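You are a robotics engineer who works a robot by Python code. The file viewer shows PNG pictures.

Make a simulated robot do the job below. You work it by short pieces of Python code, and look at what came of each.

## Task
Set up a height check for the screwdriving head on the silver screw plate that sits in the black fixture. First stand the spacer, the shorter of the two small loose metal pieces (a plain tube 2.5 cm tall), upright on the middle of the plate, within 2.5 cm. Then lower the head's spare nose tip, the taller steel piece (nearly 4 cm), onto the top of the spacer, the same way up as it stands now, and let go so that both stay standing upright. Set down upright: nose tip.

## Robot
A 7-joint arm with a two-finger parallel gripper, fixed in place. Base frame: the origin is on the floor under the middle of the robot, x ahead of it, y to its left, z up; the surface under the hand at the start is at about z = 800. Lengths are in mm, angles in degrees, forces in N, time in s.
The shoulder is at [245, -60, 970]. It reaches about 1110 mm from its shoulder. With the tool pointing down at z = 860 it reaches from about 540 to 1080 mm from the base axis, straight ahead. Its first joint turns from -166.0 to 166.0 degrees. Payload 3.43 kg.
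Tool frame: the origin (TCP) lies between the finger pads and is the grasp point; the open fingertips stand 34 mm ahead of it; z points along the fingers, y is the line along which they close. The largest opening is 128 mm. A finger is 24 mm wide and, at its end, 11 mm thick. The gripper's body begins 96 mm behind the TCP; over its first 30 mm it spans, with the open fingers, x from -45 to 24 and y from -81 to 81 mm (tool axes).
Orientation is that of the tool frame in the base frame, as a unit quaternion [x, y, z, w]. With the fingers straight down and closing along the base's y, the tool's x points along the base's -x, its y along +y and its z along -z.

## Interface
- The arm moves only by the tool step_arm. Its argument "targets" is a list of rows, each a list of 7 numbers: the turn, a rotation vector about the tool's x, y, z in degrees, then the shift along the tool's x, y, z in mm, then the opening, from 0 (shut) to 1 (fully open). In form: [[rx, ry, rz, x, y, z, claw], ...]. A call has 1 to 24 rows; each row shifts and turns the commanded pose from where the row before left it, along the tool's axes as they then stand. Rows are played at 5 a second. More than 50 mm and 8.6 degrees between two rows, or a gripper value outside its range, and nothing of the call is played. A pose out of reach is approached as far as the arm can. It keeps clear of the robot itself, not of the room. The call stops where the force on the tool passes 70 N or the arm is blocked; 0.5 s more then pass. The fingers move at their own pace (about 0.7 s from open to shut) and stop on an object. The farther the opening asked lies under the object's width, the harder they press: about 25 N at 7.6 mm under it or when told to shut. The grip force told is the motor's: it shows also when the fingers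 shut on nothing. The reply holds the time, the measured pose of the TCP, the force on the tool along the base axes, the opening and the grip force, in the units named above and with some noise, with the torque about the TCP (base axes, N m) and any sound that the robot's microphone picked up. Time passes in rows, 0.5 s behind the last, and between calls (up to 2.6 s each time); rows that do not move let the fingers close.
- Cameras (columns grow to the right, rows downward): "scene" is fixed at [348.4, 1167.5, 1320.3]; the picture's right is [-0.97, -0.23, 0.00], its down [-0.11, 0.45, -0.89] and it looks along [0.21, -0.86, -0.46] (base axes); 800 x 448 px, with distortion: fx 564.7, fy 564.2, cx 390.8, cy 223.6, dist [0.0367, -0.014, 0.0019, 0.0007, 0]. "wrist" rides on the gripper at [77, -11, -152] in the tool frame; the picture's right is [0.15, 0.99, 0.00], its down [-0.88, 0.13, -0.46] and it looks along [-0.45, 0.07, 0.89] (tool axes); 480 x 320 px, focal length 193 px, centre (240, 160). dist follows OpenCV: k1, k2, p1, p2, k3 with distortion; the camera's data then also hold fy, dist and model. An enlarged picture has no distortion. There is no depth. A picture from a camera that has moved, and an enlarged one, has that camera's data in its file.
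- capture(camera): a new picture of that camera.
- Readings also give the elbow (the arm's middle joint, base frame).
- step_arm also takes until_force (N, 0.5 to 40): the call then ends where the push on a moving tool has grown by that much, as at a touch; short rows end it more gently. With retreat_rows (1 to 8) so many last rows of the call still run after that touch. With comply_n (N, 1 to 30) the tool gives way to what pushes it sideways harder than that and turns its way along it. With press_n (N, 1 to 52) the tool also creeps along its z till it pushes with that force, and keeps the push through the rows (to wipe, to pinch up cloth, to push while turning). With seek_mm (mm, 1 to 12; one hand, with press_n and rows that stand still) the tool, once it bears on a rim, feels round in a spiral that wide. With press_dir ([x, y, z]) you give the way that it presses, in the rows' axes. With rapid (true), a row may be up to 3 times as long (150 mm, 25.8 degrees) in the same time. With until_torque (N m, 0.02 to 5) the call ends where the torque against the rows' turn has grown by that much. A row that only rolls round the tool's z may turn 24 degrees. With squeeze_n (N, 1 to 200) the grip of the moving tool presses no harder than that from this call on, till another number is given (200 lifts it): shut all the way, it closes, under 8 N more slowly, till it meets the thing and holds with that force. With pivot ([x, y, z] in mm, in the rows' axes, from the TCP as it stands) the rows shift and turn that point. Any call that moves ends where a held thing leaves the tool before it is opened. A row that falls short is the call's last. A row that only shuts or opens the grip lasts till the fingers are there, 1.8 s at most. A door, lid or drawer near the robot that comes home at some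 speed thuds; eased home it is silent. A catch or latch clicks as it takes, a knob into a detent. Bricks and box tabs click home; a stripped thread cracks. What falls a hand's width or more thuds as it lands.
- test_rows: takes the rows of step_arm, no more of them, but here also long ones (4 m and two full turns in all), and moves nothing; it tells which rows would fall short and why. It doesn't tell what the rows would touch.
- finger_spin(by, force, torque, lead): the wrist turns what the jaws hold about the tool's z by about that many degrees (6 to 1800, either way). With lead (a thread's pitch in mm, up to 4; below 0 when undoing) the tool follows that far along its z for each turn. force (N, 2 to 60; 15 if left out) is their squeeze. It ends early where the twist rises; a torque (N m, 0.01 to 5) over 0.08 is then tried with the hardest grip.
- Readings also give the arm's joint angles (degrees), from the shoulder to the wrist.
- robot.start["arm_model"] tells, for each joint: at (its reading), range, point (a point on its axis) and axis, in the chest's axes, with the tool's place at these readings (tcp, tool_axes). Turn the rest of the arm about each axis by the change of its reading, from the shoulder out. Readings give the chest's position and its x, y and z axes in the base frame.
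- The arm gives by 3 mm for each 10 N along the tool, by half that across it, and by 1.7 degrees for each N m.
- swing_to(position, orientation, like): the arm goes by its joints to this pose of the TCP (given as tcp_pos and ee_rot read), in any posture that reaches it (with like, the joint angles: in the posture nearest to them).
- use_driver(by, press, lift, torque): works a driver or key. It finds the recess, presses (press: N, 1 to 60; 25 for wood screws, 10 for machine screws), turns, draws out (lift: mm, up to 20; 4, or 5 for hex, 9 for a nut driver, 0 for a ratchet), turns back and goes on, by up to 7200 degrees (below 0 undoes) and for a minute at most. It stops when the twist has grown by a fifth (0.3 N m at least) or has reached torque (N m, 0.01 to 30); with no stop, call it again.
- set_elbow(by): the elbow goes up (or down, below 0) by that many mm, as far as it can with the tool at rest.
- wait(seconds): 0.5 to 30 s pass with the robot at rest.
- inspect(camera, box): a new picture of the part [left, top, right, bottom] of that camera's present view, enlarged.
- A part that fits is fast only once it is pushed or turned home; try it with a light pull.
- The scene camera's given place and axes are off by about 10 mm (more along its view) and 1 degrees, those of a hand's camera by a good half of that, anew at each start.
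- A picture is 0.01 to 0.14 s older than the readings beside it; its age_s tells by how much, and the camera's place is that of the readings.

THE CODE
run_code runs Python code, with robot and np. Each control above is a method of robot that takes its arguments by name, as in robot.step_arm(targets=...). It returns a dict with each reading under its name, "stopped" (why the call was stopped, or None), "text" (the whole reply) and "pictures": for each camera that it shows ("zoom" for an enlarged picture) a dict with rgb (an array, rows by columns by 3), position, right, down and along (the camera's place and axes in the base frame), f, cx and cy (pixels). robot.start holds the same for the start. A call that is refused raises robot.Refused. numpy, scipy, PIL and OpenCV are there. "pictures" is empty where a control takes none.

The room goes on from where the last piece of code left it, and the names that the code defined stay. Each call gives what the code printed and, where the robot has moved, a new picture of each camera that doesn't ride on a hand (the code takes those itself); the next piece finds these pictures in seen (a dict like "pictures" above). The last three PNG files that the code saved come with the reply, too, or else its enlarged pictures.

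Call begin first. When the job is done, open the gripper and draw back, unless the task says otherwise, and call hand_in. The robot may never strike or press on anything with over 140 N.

Request:
begin()

```text
The code runs in /workdir/runs/start0.
time: 0.0
tcp_pos: [270.8, 549.2, 1111.3]
ee_rot: [0.001, 1.0, 0.001, -0.001]
contact_force: [0.0, -0.6, 0.1]
ft_torque: [-0.02, 0.0, -0.01]
width: 127.9
gripper_force: 0.1
joint angles: [-89.1, 21.3, 2.5, 76.3, 11.7, 82.1, 79.8]
elbow: [246.8, 145.6, 1378.5]
chest position: [260.2, -0.3, 966.6]
chest axes: [[0.9999, 0.0004, -0.0136], [-0.0004, 1.0, 0.0], [0.0136, 0.0001, 0.9999]]
at 0 s; pictures: scene
```

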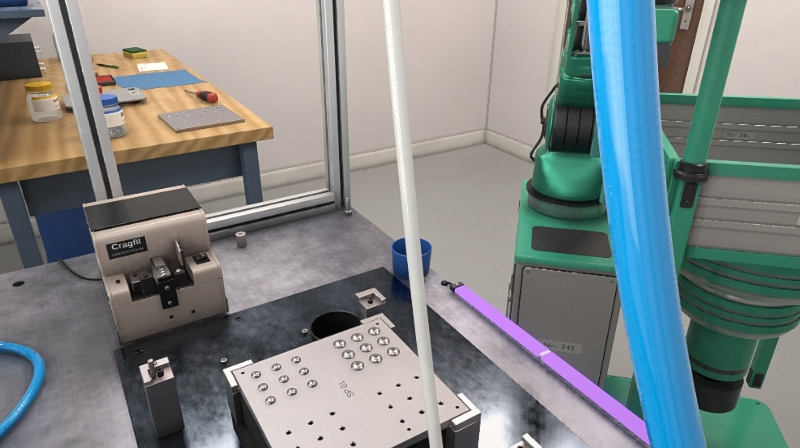

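```python
from PIL import Image
print({k:v for k,v in robot.start.items() if k not in('pictures',)})
r=robot.capture(camera='wrist')
p=r['pictures']['wrist']
print({k:v for k,v in p.items() if k!='rgb'})
Image.fromarray(p['rgb']).resize((1440,960),Image.LANCZOS).save('w.png')
s=robot.start['pictures']['scene']
print({k:v for k,v in s.items() if k!='rgb'})
Image.fromarray(s['rgb']).resize((1600,896),Image.LANCZOS).save('s.png')
```

```text
{'stopped': None, 'text': 'time: 0.0\ntcp_pos: [270.8, 549.2, 1111.3]\nee_rot: [0.001, 1.0, 0.001, -0.001]\ncontact_force: [0.0, -0.6, 0.1]\nft_torque: [-0.02, 0.0, -0.01]\nwidth: 127.9\ngripper_force: 0.1\njoint angles: [-89.1, 21.3, 2.5, 76.3, 11.7, 82.1, 79.8]\nelbow: [246.8, 145.6, 1378.5]\nchest position: [260.2, -0.3, 966.6]\nchest axes: [[0.9999, 0.0004, -0.0136], [-0.0004, 1.0, 0.0], [0.0136, 0.0001, 0.9999]]', 'time': 0.0, 'tcp_pos': [270.8, 549.2, 1111.3], 'ee_rot': [0.001, 1.0, 0.001, -0.001], 'contact_force': [0.0, -0.6, 0.1], 'ft_torque': [-0.02, 0.0, -0.01], 'width': 127.9, 'gripper_force': 0.1, 'joint angles': [-89.1, 21.3, 2.5, 76.3, 11.7, 82.1, 79.8], 'elbow': [246.8, 145.6, 1378.5], 'chest position': [260.2, -0.3, 966.6], 'chest axes': [[0.9999, 0.0004, -0.0136], [-0.0004, 1.0, 0.0], [0.0136, 0.0001, 0.9999]], 'arm_model': {'at': [-89.08, 21.31, 2.53, 76.35, 11.75, 82.14, 79.79], 'range': [[-164.0, 164.0], [-84.0, 118.0], [-147.0, 147.0], [2.0, 147.0], [-84.0, 84.0], [-115.0, 115.0], [-172.0, 172.0]], 'point': [[-11.2, -60.0, -146.5], [-13.2, -60.0, 3.5], [-14.2, -10.4, 130.8], [-17.4, 144.1, 413.1], [-25.5, 464.6, 411.7], [-10.0, 548.7, 400.5], [-8.3, 548.8, 330.5]], 'axis': [[0.0136, 0.0, -0.9999], [-0.9998, 0.016, -0.0136], [-0.0069, 0.3633, 0.9317], [-0.9997, -0.0252, 0.0024], [0.0009, -0.1332, -0.9911], [-0.9839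, 0.1771, -0.0247], [0.0254, 0.0014, -0.9997]], 'slides': [False, False, False, False, False, False, False], 'tcp': [-3.7, 549.1, 149.5], 'tool_axes': [[-0.9997, -0.0002, -0.0254], [-0.0002, 1.0, 0.0014], [0.0254, 0.0014, -0.9997]]}}
{'position': array([ 194.6,  538.8, 1265. ]), 'right': array([-0.145 ,  0.9894,  0.0023]), 'down': array([0.8817, 0.1281, 0.4541]), 'along': array([ 0.449 ,  0.0679, -0.891 ]), 'f': 192.7, 'cx': 240.0, 'cy': 160.0, 'age_s': 0.045}
{'position': array([ 348.4, 1167.5, 1320.3]), 'right': array([-0.9727, -0.2319,  0.    ]), 'down': array([-0.1063,  0.4457, -0.8888]), 'along': array([ 0.2061, -0.8646, -0.4582]), 'f': 564.7, 'cx': 390.8, 'cy': 223.6, 'fy': 564.2, 'dist': array([ 0.0367, -0.014 ,  0.0019,  0.0007,  0.    ]), 'model': 'radial', 'age_s': 0.057}
at 0 s; pictures: w.png, s.png
```

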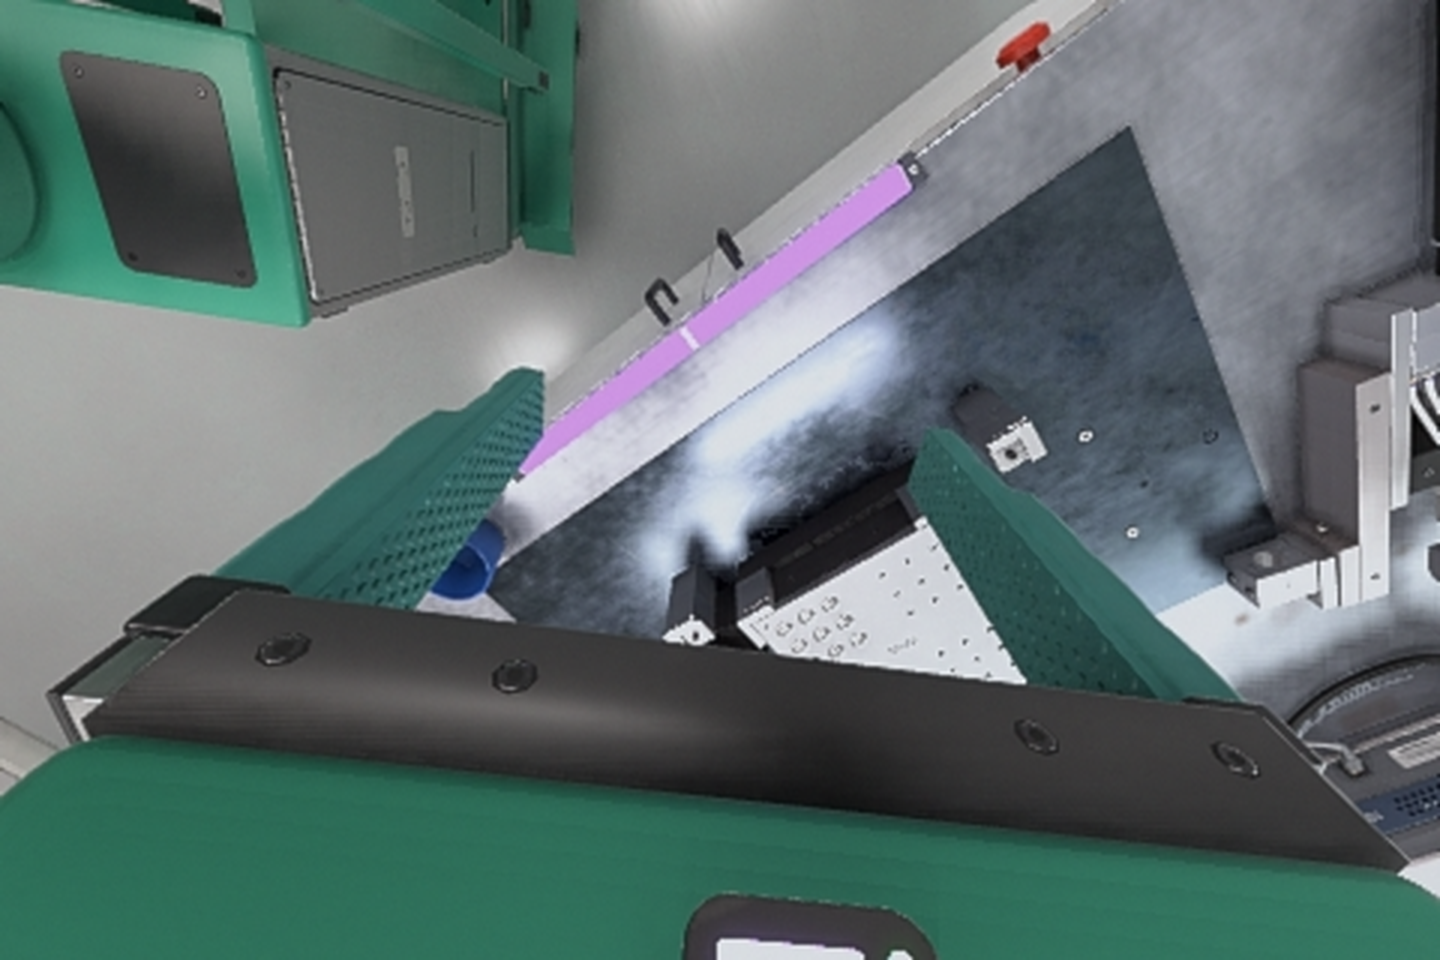

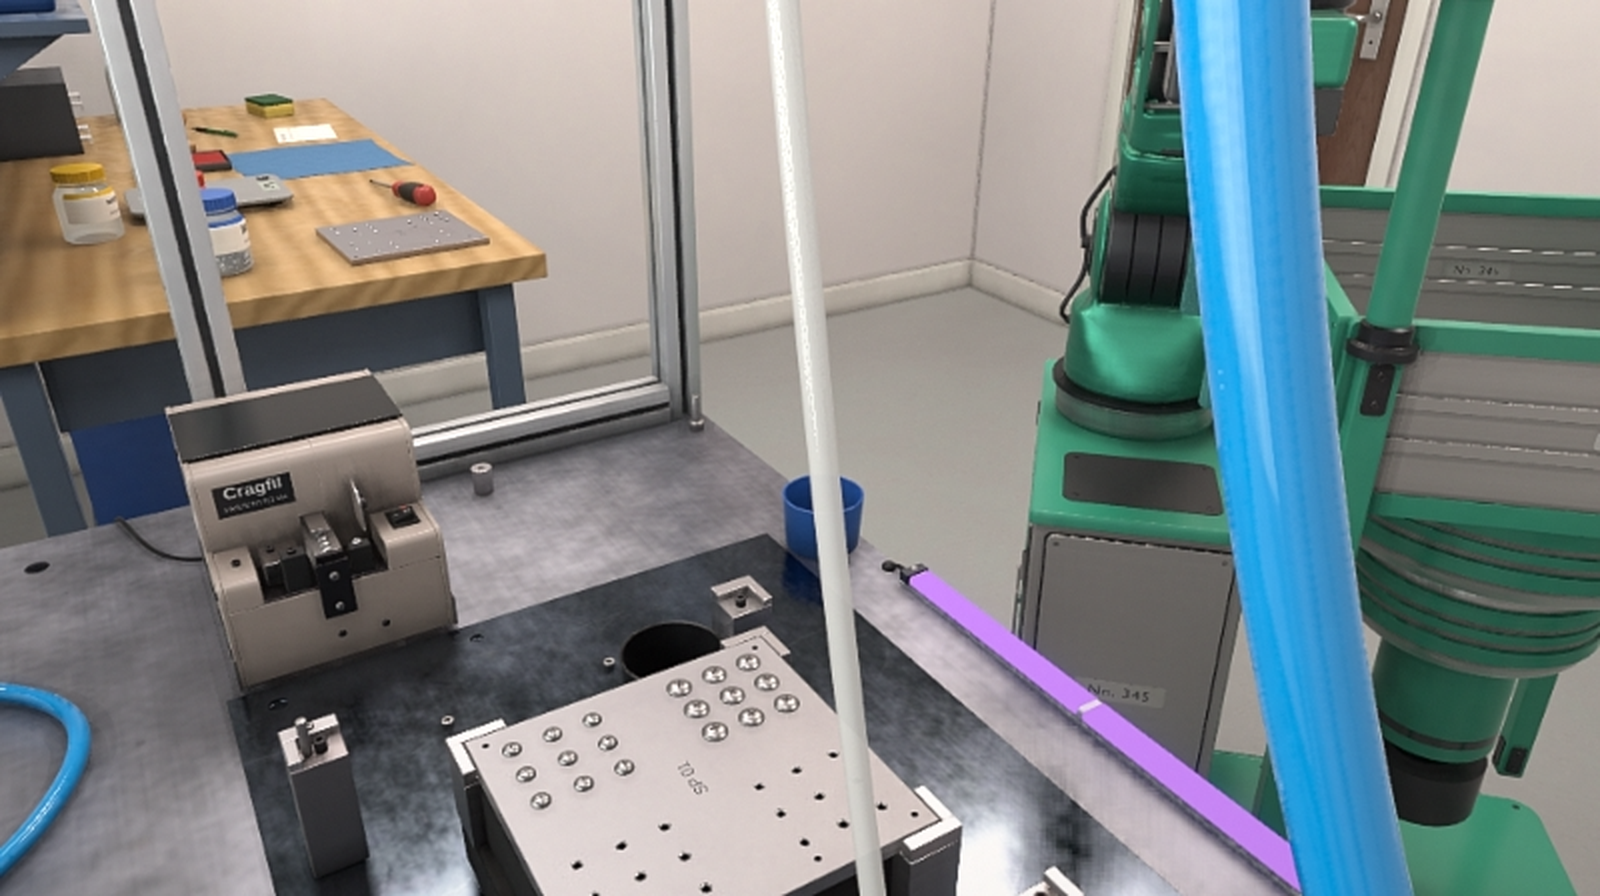

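```python
def zoom(cam,box,name):
    r=robot.inspect(camera=cam,box=box)
    p=r['pictures']['zoom']
    Image.fromarray(p['rgb']).save(name)
    print(p['rgb'].shape,{k:v for k,v in p.items() if k!='rgb'})
    return p
z1=zoom('scene',[200,170,380,270],'z1.png')
z2=zoom('scene',[310,180,390,230],'z2.png')
z3=zoom('scene',[210,280,510,448],'z3.png')
```

```text
(448, 800, 3) {'position': array([ 348.4, 1167.5, 1320.3]), 'right': array([-0.9727, -0.2319,  0.    ]), 'down': array([-0.1063,  0.4457, -0.8888]), 'along': array([ 0.2061, -0.8646, -0.4582]), 'f': 2518.2, 'cx': 847.9, 'cy': 240.1, 'age_s': 0.057}
(448, 800, 3) {'position': array([ 348.4, 1167.5, 1320.3]), 'right': array([-0.9727, -0.2319,  0.    ]), 'down': array([-0.1063,  0.4457, -0.8888]), 'along': array([ 0.2061, -0.8646, -0.4582]), 'f': 5058.8, 'cx': 765.3, 'cy': 390.6, 'age_s': 0.057}
(448, 800, 3) {'position': array([ 348.4, 1167.5, 1320.3]), 'right': array([-0.9727, -0.2319,  0.    ]), 'down': array([-0.1063,  0.4457, -0.8888]), 'along': array([ 0.2061, -0.8646, -0.4582]), 'f': 1510.9, 'cx': 481.8, 'cy': -149.2, 'age_s': 0.057}
at 0 s; pictures: z1.png, z2.png, z3.png
```

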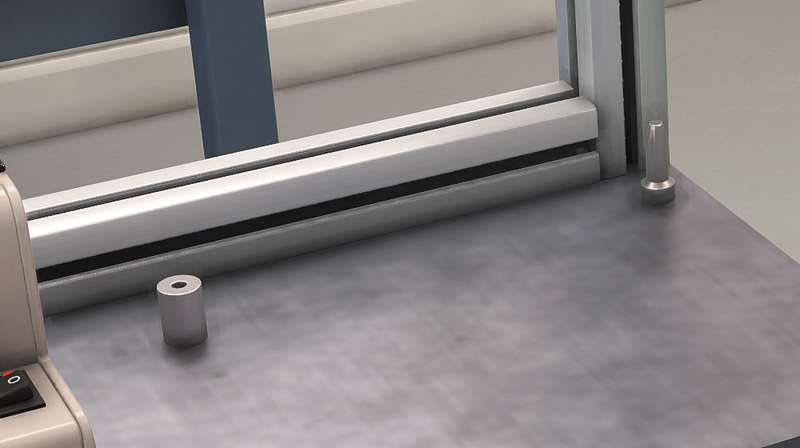

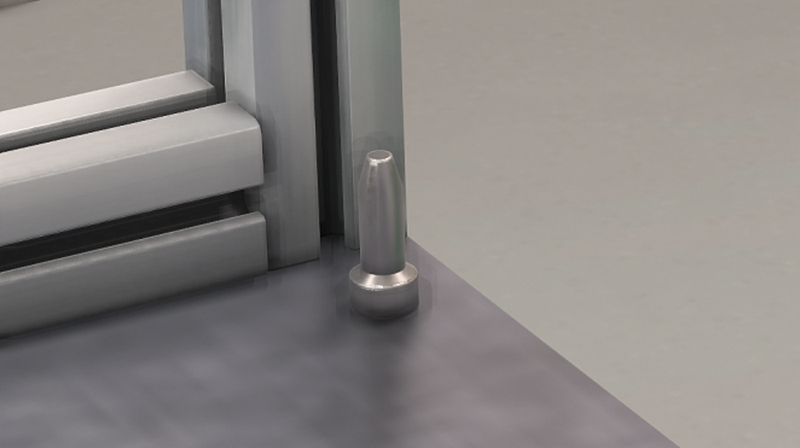

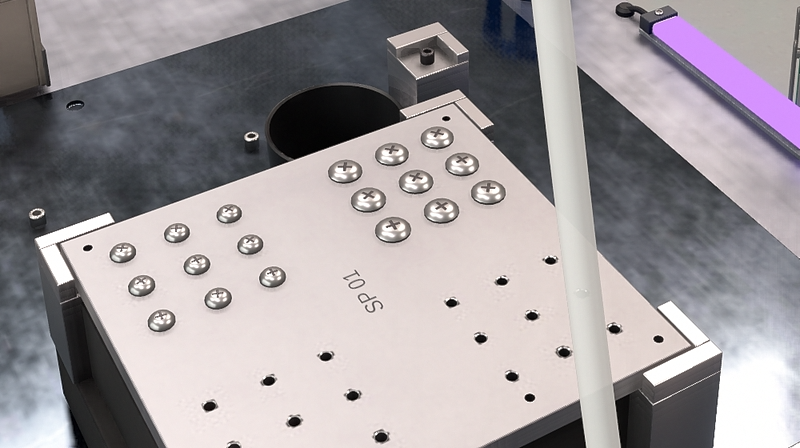

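```python
import cv2
from scipy.spatial.transform import Rotation as R
np.set_printoptions(precision=2,suppress=True)
def ray(p,u,v):
    if 'dist' in p and p.get('dist') is not None:
        K=np.array([[p['f'],0,p['cx']],[0,p.get('fy',p['f']),p['cy']],[0,0,1]])
        x,y=cv2.undistortPoints(np.array([[[u,v]]],float),K,np.array(p['dist']))[0,0]
    else:
        x=(u-p['cx'])/p['f'];y=(v-p['cy'])/p['f']
    d=np.array(p['along'])+x*np.array(p['right'])+y*np.array(p['down'])
    return np.array(p['position'],float),d/np.linalg.norm(d)
def onz(p,u,v,z):
    o,d=ray(p,u,v);return o+d*(z-o[2])/d[2]
def proj(p,X):
    d=np.array(X,float)-p['position']
    c=np.array([d@p['right'],d@p['down'],d@p['along']])
    return np.array([p['cx']+p['f']*c[0]/c[2],p['cy']+p['f']*c[1]/c[2]])
def tri(rays):
    A=np.zeros((3,3));b=np.zeros(3)
    for o,d in rays:
        M=np.eye(3)-np.outer(d,d);A+=M;b+=M@o
    X=np.linalg.solve(A,b)
    return X,[float(np.linalg.norm(np.cross(X-o,d))) for o,d in rays]
for z in (780,800,820):
    print(z,'spacer',onz(z1,185,337,z),onz(z1,179,285,z+25),'nose',onz(z2,385,303,z),onz(z2,378,155,z+38))
    print(' post',onz(z2,320,262,z),onz(z2,268,272,z),onz(z2,408,238,z),'rail',onz(z1,50,316,z), 'edge',onz(z1,800,262,z))
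    print(' cup',onz(s,412,270,z),'feeder',onz(s,228,313,z),onz(s,122,345,z))
for z in (850,870,890):
    print(z,[onz(z3,u,v,z) for u,v in((88,247),(446,118),(658,339),(365,290))])
w0=p
```

```text
780 spacer [851.03 304.6  780.  ] [851.23 303.26 805.  ] nose [691.34 124.4  780.  ] [692.48 121.94 818.  ]
 post [713.59 106.37 780.  ] [724.21 114.66 780.  ] [696.6   88.29 780.  ] rail [917.79 301.12 780.  ] edge [607.78 174.5  780.  ]
 cup [512.02 316.54 780.  ] feeder [771.69 510.3  780.  ] [884.74 616.32 780.  ]
800 spacer [832.42 336.54 800.  ] [831.72 336.8  825.  ] nose [678.65 163.01 800.  ] [678.78 163.57 838.  ]
 post [700.07 145.65 800.  ] [710.3  153.63 800.  ] [683.71 128.24 800.  ] rail [896.71 333.19 800.  ] edge [598.18 211.26 800.  ]
 cup [505.97 348.04 800.  ] feeder [756.03 534.63 800.  ] [864.89 636.72 800.  ]
820 spacer [813.81 368.48 820.  ] [812.2  370.34 845.  ] nose [665.96 201.62 820.  ] [665.08 205.2  858.  ]
 post [686.55 184.93 820.  ] [696.39 192.61 820.  ] [670.82 168.19 820.  ] rail [875.63 365.26 820.  ] edge [588.58 248.02 820.  ]
 cup [499.91 379.54 820.  ] feeder [740.36 558.96 820.  ] [845.04 657.13 820.  ]
850 [array([642.14, 699.91, 850.  ]), array([509.16, 571.18, 850.  ]), array([385.19, 695.79, 850.  ]), array([512.74, 696.84, 850.  ])]
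870 [array([629.65, 719.8 , 870.  ]), array([502.32, 596.54, 870.  ]), array([383.63, 715.85, 870.  ]), array([505.75, 716.85, 870.  ])]
890 [array([617.15, 739.68, 890.  ]), array([495.48, 621.89, 890.  ]), array([382.07, 735.91, 890.  ]), array([498.76, 736.87, 890.  ])]
at 0 s; pictures: none, as the robot has not moved
```

```python
last=robot.start
def cur():
    return np.array(last['tcp_pos'],float),R.from_quat(last['ee_rot'])
def mkrows(p0,R0,p1,R1,claw,step=30,dstep=6,nmin=1):
    rv=(R0.inv()*R1).as_rotvec()
    n=int(max(nmin,np.ceil(np.linalg.norm(p1-p0)/step),np.ceil(np.degrees(np.linalg.norm(rv))/dstep)))
    rows=[];Rc=R0
    for i in range(n):
        d=Rc.inv().apply((p1-p0)/n)
        rows.append([*np.degrees(rv/n),*d,claw]);Rc=Rc*R.from_rotvec(rv/n)
    return [[float(x) for x in r] for r in rows]
def show(r):
    print('t',r['time'],'tcp',r['tcp_pos'],'q',r['ee_rot'],'F',r['contact_force'],'T',r['ft_torque'],'w',r['width'],'g',r['gripper_force'],'J',r['joint angles'],'elb',r['elbow'],'STOP',r['stopped'])
claw=1.0
def move(p1,R1=None,c=None,step=30,dstep=6,nmin=1,quiet=False,**kw):
    global last,claw
    p0,R0=cur()
    if R1 is None:R1=R0
    if c is not None:claw=c
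    rows=mkrows(p0,R0,np.array(p1,float),R1,claw,step,dstep,nmin)
    for i in range(0,len(rows),24):
        last=robot.step_arm(targets=rows[i:i+24],**kw)
        if last['stopped']:
            print(last['text']);break
    if not quiet: show(last)
    return last
def test(p1,R1=None):
    p0,R0=cur()
    if R1 is None:R1=R0
    rows=mkrows(p0,R0,np.array(p1,float),R1,claw,60,10)
    print(robot.test_rows(targets=rows)['text'])
def ori(z,x):
    z=np.array(z,float);z/=np.linalg.norm(z);x=np.array(x,float);x-=z*(x@z);x/=np.linalg.norm(x)
    return R.from_matrix(np.array([x,np.cross(z,x),z]).T)
def look(az,tilt):
    # fingers lean from straight down toward azimuth az by tilt; the camera is behind/under
    h=np.array([np.cos(np.radians(az)),np.sin(np.radians(az)),0]);t=np.radians(tilt)
    return ori(h*np.sin(t)+np.array([0,0,-np.cos(t)]),-h*np.cos(t)+np.array([0,0,-np.sin(t)]))
W={}
def wcap(name,k=3):
    p=robot.capture(camera='wrist')['pictures']['wrist'];W[name]=p
    Image.fromarray(p['rgb']).resize((480*k,320*k),Image.LANCZOS).save(name+'.png');return p
print(robot.start['arm_model'])
test([250,520,1130],look(44,35))
```

```text
{'at': [-89.08, 21.31, 2.53, 76.35, 11.75, 82.14, 79.79], 'range': [[-164.0, 164.0], [-84.0, 118.0], [-147.0, 147.0], [2.0, 147.0], [-84.0, 84.0], [-115.0, 115.0], [-172.0, 172.0]], 'point': [[-11.2, -60.0, -146.5], [-13.2, -60.0, 3.5], [-14.2, -10.4, 130.8], [-17.4, 144.1, 413.1], [-25.5, 464.6, 411.7], [-10.0, 548.7, 400.5], [-8.3, 548.8, 330.5]], 'axis': [[0.0136, 0.0, -0.9999], [-0.9998, 0.016, -0.0136], [-0.0069, 0.3633, 0.9317], [-0.9997, -0.0252, 0.0024], [0.0009, -0.1332, -0.9911], [-0.9839, 0.1771, -0.0247], [0.0254, 0.0014, -0.9997]], 'slides': [False, False, False, False, False, False, False], 'tcp': [-3.7, 549.1, 149.5], 'tool_axes':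 [[-0.9997, -0.0002, -0.0254], [-0.0002, 1.0, 0.0014], [0.0254, 0.0014, -0.9997]]}
would fall short: row 1, 2, 3, 4, 5, 6 (row 1: the arm would meet the robot's body; short by 6.0 mm and 8.0 degrees; no clear posture reaches the last pose from here; it does with the tool turned by [-18.0, -17.0, -17.0] degrees about the base axes)
at 0 s; pictures: scene
```

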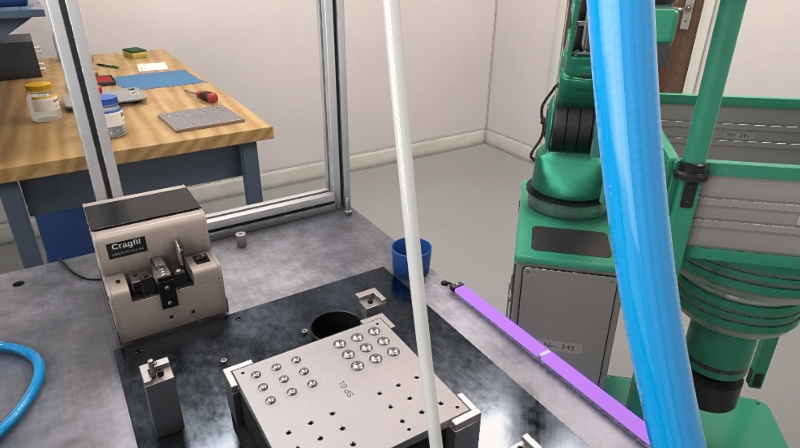

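```python
for pos,az,t in (([271,549,1111],44,0),([271,549,1111],90,0),([271,549,1111],-45,0),([320,520,1111],44,0),([380,450,1111],44,0),([380,450,1111],44,20),([400,440,1111],44,35),([400,440,1200],44,35),([450,380,1150],44,35)):
    print(pos,az,t);test(pos,look(az,t))
```

```text
[271, 549, 1111] 44 0
every row is in reach
[271, 549, 1111] 90 0
every row is in reach
[271, 549, 1111] -45 0
every row is in reach
[320, 520, 1111] 44 0
every row is in reach
[380, 450, 1111] 44 0
every row is in reach
[380, 450, 1111] 44 20
would fall short: row 1, 2, 3, 4, 5 (row 1: the arm would meet the robot's body; short by 7.0 mm and 2.0 degrees; another posture of the arm reaches the last pose)
[400, 440, 1111] 44 35
would fall short: row 1, 2, 3, 4, 5, 6 (row 1: the arm would meet the robot's body; short by 20.0 mm and 7.0 degrees; another posture of the arm reaches the last pose)
[400, 440, 1200] 44 35
would fall short: row 1, 2, 3, 4, 5, 6 (row 1: the arm would meet the robot's body; short by 24.0 mm and 7.0 degrees; another posture of the arm reaches the last pose)
[450, 380, 1150] 44 35
would fall short: row 1, 2, 3, 4, 5, 6 (row 1: the arm would meet the robot's body; short by 25.0 mm and 6.0 degrees; another posture of the arm reaches the last pose)
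at 0 s; pictures: scene
```

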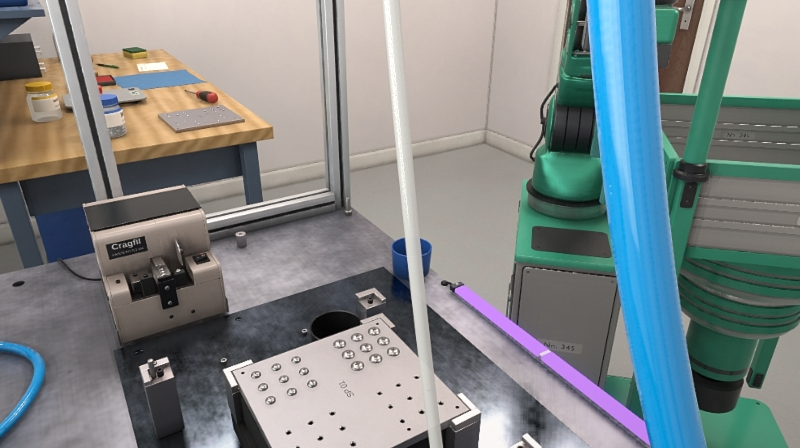

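```python
move([271,549,1111],look(44,0));wcap('a44')
move([271,549,1111],look(100,0));wcap('a100')
move([271,549,1111],look(-45,0));wcap('am45')
```

```text
t 2.6 tcp [270.4, 549.5, 1112.5] q [-0.374, 0.927, 0.0, -0.001] F [0.4, 0.1, -0.4] T [0.02, -0.01, 0.01] w 127.9 g 0.2 J [-91.1, 21.1, -4.0, 76.4, -6.2, 82.4, 49.6] elb [246.9, 144.3, 1382.4] STOP None
t 5.1 tcp [271.7, 549.0, 1112.6] q [0.766, -0.643, 0.0, -0.002] F [-0.2, 0.5, -0.1] T [0.02, 0.01, 0.04] w 127.9 g 0.0 J [-94.2, 22.3, -13.1, 75.1, -29.6, 81.8, 11.4] elb [241.1, 150.5, 1376.8] STOP None
t 11.5 tcp [270.7, 548.7, 1110.8] q [0.379, 0.925, 0.0, -0.002] F [-1.1, 0.2, 0.1] T [0.0, -0.02, 0.01] w 127.9 g 0.2 J [-87.0, 22.5, 9.5, 75.0, 30.7, 81.7, 109.9] elb [246.7, 151.7, 1377.0] STOP None
at 12 s; pictures: scene, a44.png, a100.png, am45.png
```

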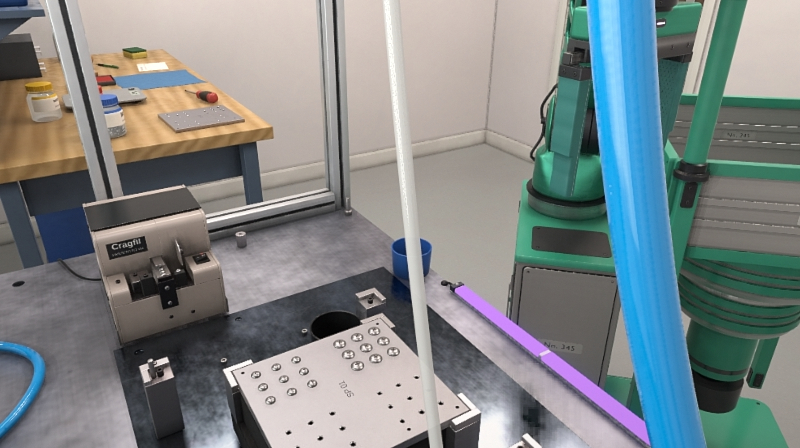

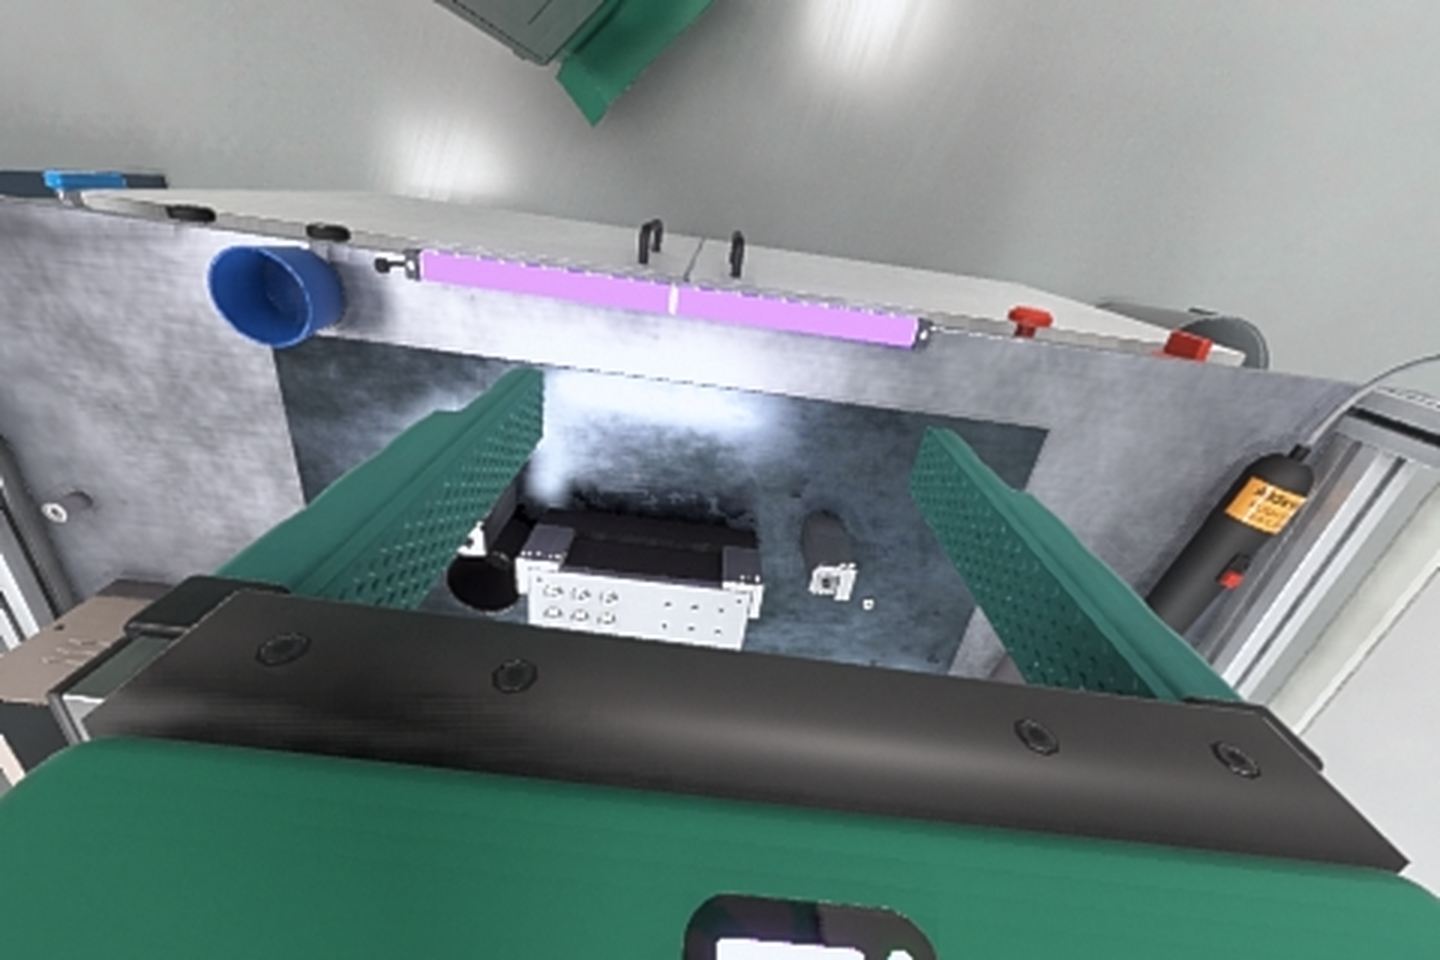

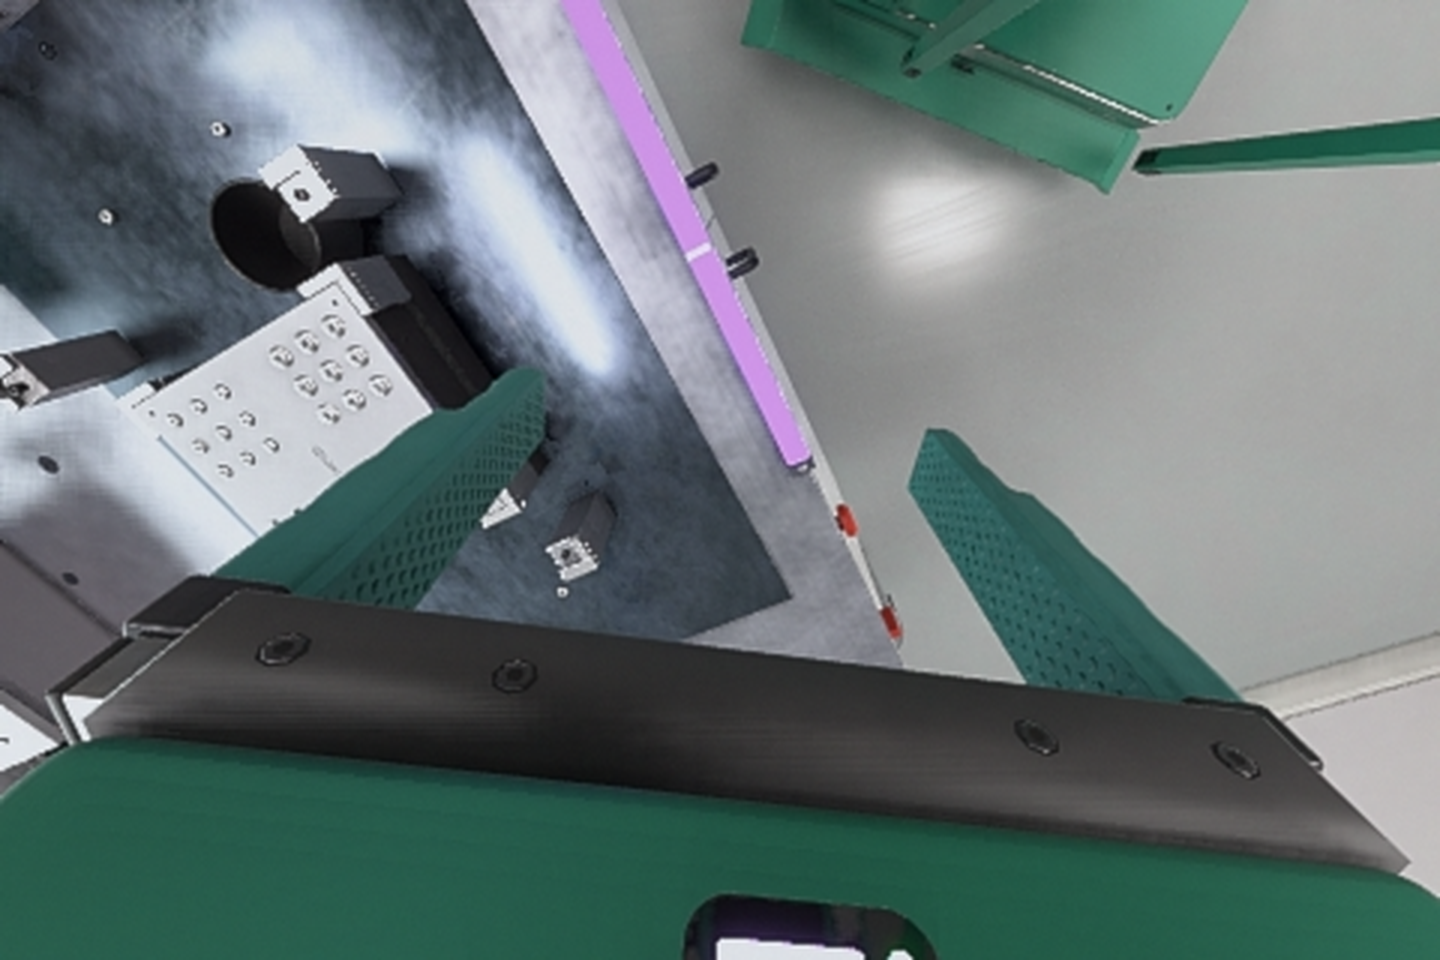

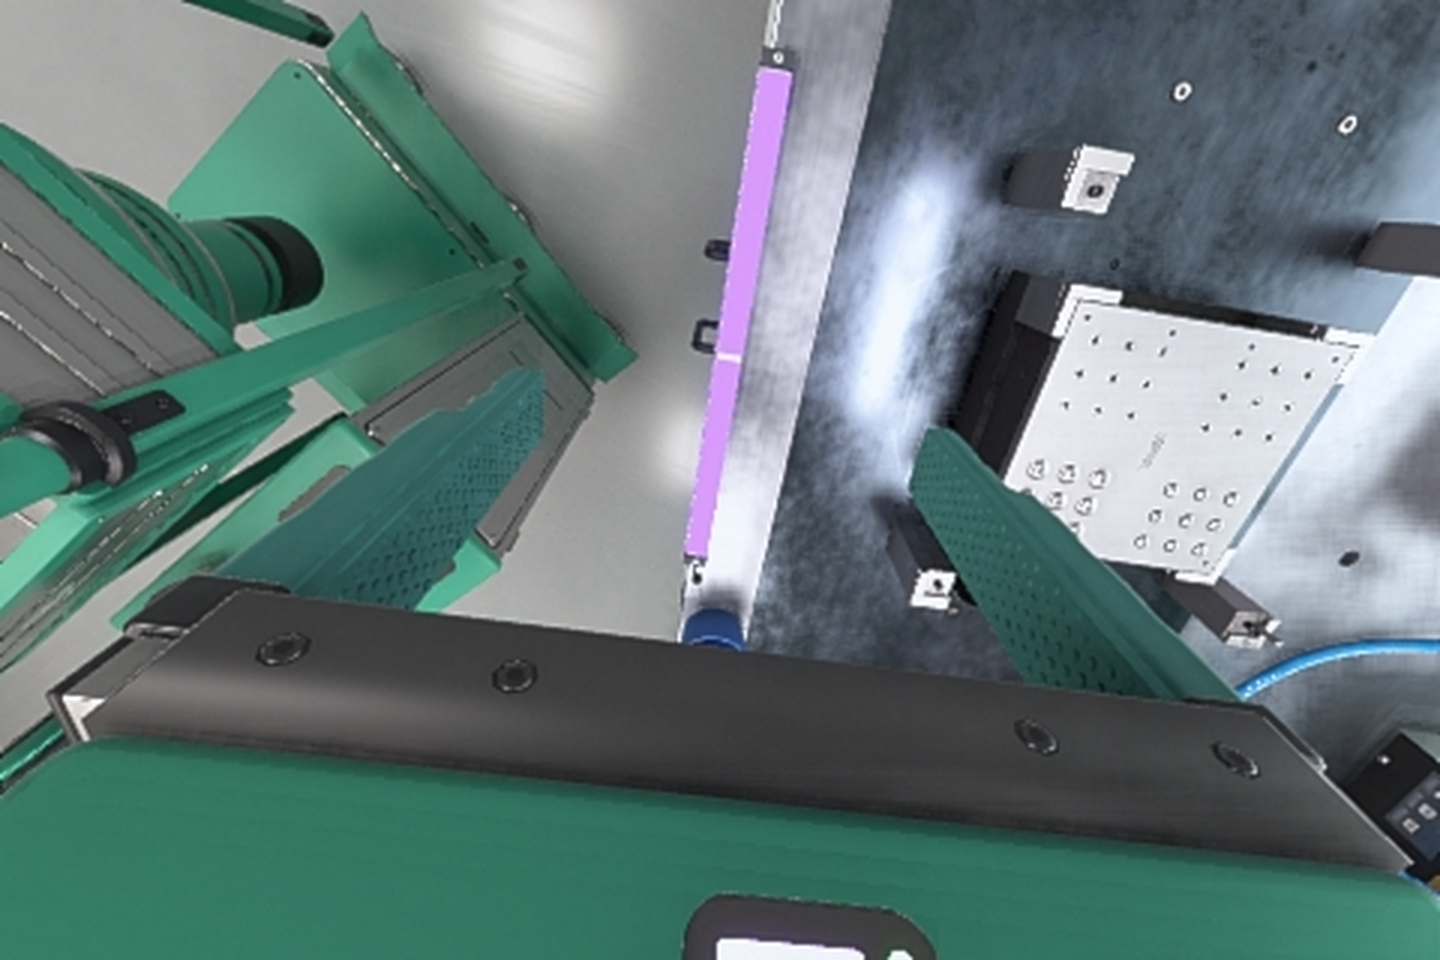

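```python
AM=robot.start['arm_model'];CP=np.array(robot.start['chest position']);CA=np.array(robot.start['chest axes'])
def fk(q):
    Rm=np.eye(3);t=np.zeros(3);pts=[]
    for i in range(7):
        p=np.array(AM['point'][i]);ax=np.array(AM['axis'][i]);ax=ax/np.linalg.norm(ax)
        pts.append(Rm@p+t)
        Ri=R.from_rotvec(ax*np.radians(q[i]-AM['at'][i])).as_matrix()
        t=Rm@(p-Ri@p)+t;Rm=Rm@Ri
    tcp=Rm@np.array(AM['tcp'])+t
    Rt=Rm@np.array(AM['tool_axes']).T
    B=CA.T
    return CP+B@tcp,R.from_matrix(B@Rt),np.array([CP+B@x for x in pts])
print(fk(last['joint angles'])[0],fk(last['joint angles'])[1].as_quat(),fk(last['joint angles'])[2])
A=np.array([0.72,0.694,0]);A/=np.linalg.norm(A);B=np.array([-A[1],A[0],0]);Z=np.array([0,0,1.])
def ab(X):return np.array([X@A,X@B,X[2]])
def xy(a,b,z):return a*A+b*B+z*Z
def lean(R0,az,t):
    h=np.array([np.cos(np.radians(az)),np.sin(np.radians(az)),0])
    return R.from_rotvec(np.cross(-Z,h)*np.radians(t))*R0
print(ab(cur()[0]))
for pos,Rr in (([271,549,1111],lean(look(-45,0),44,10)),([330,600,1111],lean(look(-45,0),44,20)),([330,600,1111],lean(look(-45,0),0,30)),([420,520,1150],lean(look(-45,0),0,40)),([450,400,1111],look(-45,0)),([450,400,1111],look(-45,30)),([450,400,1111],look(0,30))):
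    print(pos);test(pos,Rr)
```

```text
[ 257.11  548.41 1113.77] [0.38 0.93 0.   0.  ] [[ 247.03  -60.32  820.27]
 [ 247.07  -60.31  970.28]
 [ 249.72   -8.12 1096.52]
 [ 251.18  151.88 1375.77]
 [ 218.73  470.83 1376.82]
 [ 254.48  548.4  1364.84]
 [ 255.15  548.41 1294.82]]
[ 575.69  207.19 1110.8 ]
[271, 549, 1111]
would fall short: row 1, 2 (row 1: the arm would meet the robot's body; short by 0.0 mm and 5.0 degrees; no clear posture reaches the last pose from here; it does with the tool turned by [-11.0, 11.0, 0.0] degrees about the base axes)
[330, 600, 1111]
would fall short: row 1, 2, 3 (row 1: the arm would meet the robot's body; short by 26.0 mm and 7.0 degrees; another posture of the arm reaches the last pose)
[330, 600, 1111]
would fall short: row 1, 2, 3, 4 (row 1: the arm would meet the robot's body; short by 20.0 mm and 8.0 degrees; no clear posture reaches the last pose from here; it does with the tool turned by [9.0, 11.0, 5.0] degrees about the base axes)
[420, 520, 1150]
would fall short: row 1, 2, 3, 4, 5 (row 1: the arm would meet the robot's body; short by 32.0 mm and 8.0 degrees; no clear posture reaches the last pose from here; it does with the tool turned by [8.0, 11.0, 7.0] degrees about the base axes)
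[450, 400, 1111]
every row is in reach
[450, 400, 1111]
would fall short: row 3, 4 (row 3: the arm would meet the robot's body; short by 48.0 mm and 7.0 degrees; no clear posture reaches the last pose from here; it does with the tool turned by [1.0, 14.0, -5.0] degrees about the base axes)
[450, 400, 1111]
would fall short: row 2, 3, 4, 5, 6 (row 2: the arm would meet the robot's body; short by 39.0 mm and 8.0 degrees; another posture of the arm reaches the last pose)
at 12 s; pictures: scene
```

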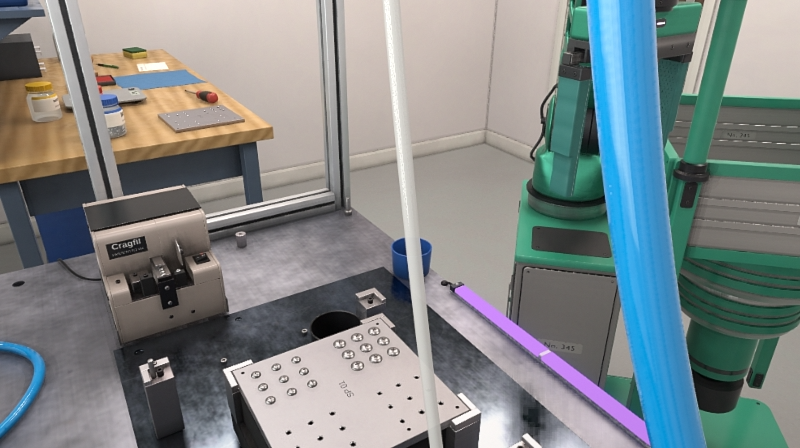

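```python
def testpath(wps,pr=True):
    p0,R0=cur();rows=[]
    for p1,R1 in wps:
        p1=np.array(p1,float)
        rows+=mkrows(p0,R0,p1,R1,claw,150,20);p0,R0=p1,R1
    t=robot.test_rows(targets=rows)['text']
    if pr:print(len(rows),t)
    return t
for az in (20,0,-25,-46):
  for t in (15,30):
    print('nose',az,t,end=' ');testpath([([450,400,1050],look(0,0)),([600,250,950],look(az,0)),([675,165,845],look(az,t))])
for az in (20,0,-25,-46):
  for t in (15,30):
    print('spacer',az,t,end=' ');testpath([([450,400,1050],look(0,0)),([700,350,950],look(az,0)),([825,337,840],look(az,t))])
for az in (90,70,44,0):
  for t in (15,30):
    print('plate',az,t,end=' ');testpath([([400,600,1050],look(az,0)),([505,717,920],look(az,t))])
```

```text
nose 20 15 7 every row is in reach
nose 20 30 7 every row is in reach
nose 0 15 7 every row is in reach
nose 0 30 7 every row is in reach
nose -25 15 7 every row is in reach
nose -25 30 7 every row is in reach
nose -46 15 8 every row is in reach
nose -46 30 8 every row is in reach
spacer 20 15 7 every row is in reach
spacer 20 30 7 every row is in reach
spacer 0 15 7 every row is in reach
spacer 0 30 7 every row is in reach
spacer -25 15 7 every row is in reach
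spacer -25 30 7 every row is in reach
spacer -46 15 8 every row is in reach
spacer -46 30 8 every row is in reach
plate 90 15 9 every row is in reach
plate 90 30 9 every row is in reach
plate 70 15 8 every row is in reach
plate 70 30 8 every row is in reach
plate 44 15 7 every row is in reach
plate 44 30 7 every row is in reach
plate 0 15 5 every row is in reach
plate 0 30 5 every row is in reach
at 12 s; pictures: scene
```

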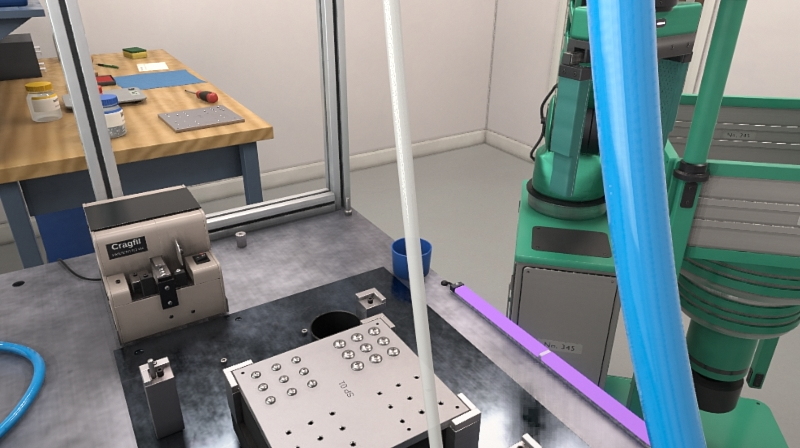

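```python
move([450,400,1030],look(0,0));wcap('b0')
for pos,Rr in (([500,480,1030],look(60,30)),([520,500,1030],look(60,45)),([520,480,1000],look(44,45)),([540,500,1000],look(44,60)),([560,400,1000],look(0,30))):
    print(pos,ab(np.array(pos)));test(pos,Rr)
```

```text
t 13.7 tcp [450.0, 399.7, 1030.8] q [0.003, 1.0, -0.004, 0.001] F [-0.1, 0.0, -0.1] T [0.0, 0.04, -0.01] w 127.9 g 0.0 J [-60.0, 9.0, 10.1, 105.1, 6.0, 65.9, 64.7] elb [292.3, 40.4, 1413.6] STOP None
[500, 480, 1030] [ 693.11   -1.4  1030.  ]
every row is in reach
[520, 500, 1030] [ 721.39   -0.88 1030.  ]
every row is in reach
[520, 480, 1000] [ 707.51  -15.28 1000.  ]
every row is in reach
[540, 500, 1000] [ 735.79  -14.76 1000.  ]
every row is in reach
[560, 400, 1000] [ 680.79 -100.64 1000.  ]
every row is in reach
at 14 s; pictures: scene, b0.png
```

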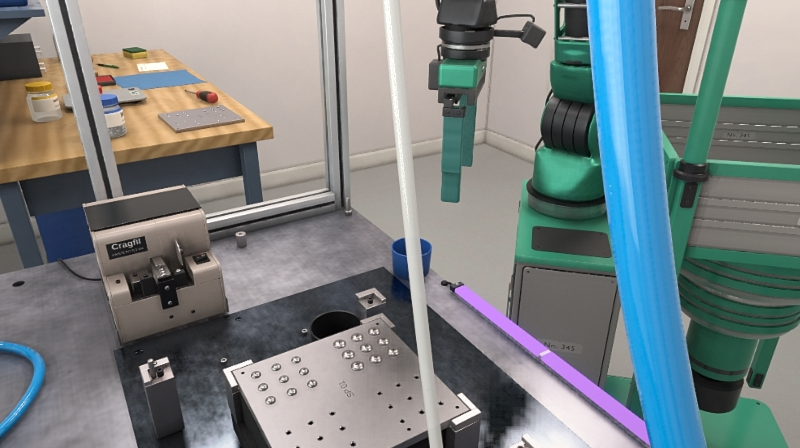

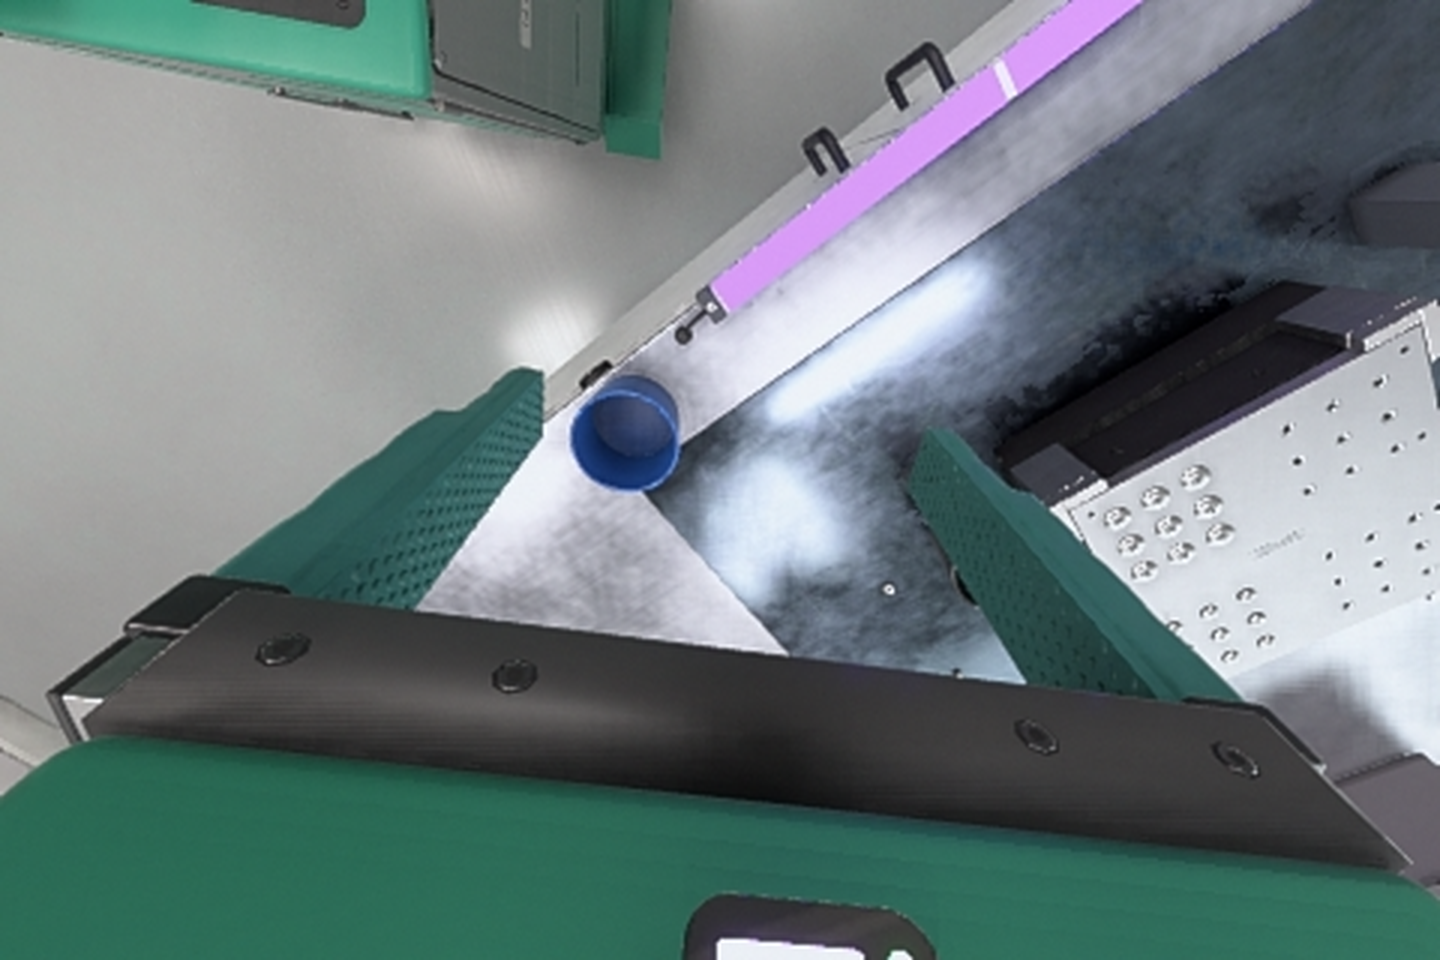

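```python
zg=zoom('scene',[380,0,600,210],'zg.png')
move([520,500,1030],look(60,45));wcap('c1')
move([540,500,1000],look(44,65));wcap('c2')
```

```text
(448, 800, 3) {'position': array([ 348.4, 1167.5, 1320.3]), 'right': array([-0.97, -0.23,  0.  ]), 'down': array([-0.11,  0.45, -0.89]), 'along': array([ 0.21, -0.86, -0.46]), 'f': 1207.5, 'cx': 189.0, 'cy': 476.9, 'age_s': 0.116}
t 17.1 tcp [519.9, 499.6, 1029.7] q [-0.463, 0.799, 0.192, 0.333] F [0.5, -0.3, 0.4] T [-0.02, 0.01, -0.03] w 127.9 g 0.1 J [-62.9, 6.1, 6.2, 120.2, 7.4, 8.5, 4.3] elb [285.2, 20.1, 1417.9] STOP None
t 18.5 tcp [539.7, 499.6, 999.5] q [-0.316, 0.781, 0.202, 0.499] F [-0.9, -0.3, -0.1] T [0.0, 0.04, 0.01] w 127.9 g 0.1 J [-75.8, 14.6, 5.9, 129.7, 37.3, -20.7, 30.5] elb [277.8, 90.1, 1401.4] STOP None
at 19 s; pictures: scene, zg.png, c1.png, c2.png
```

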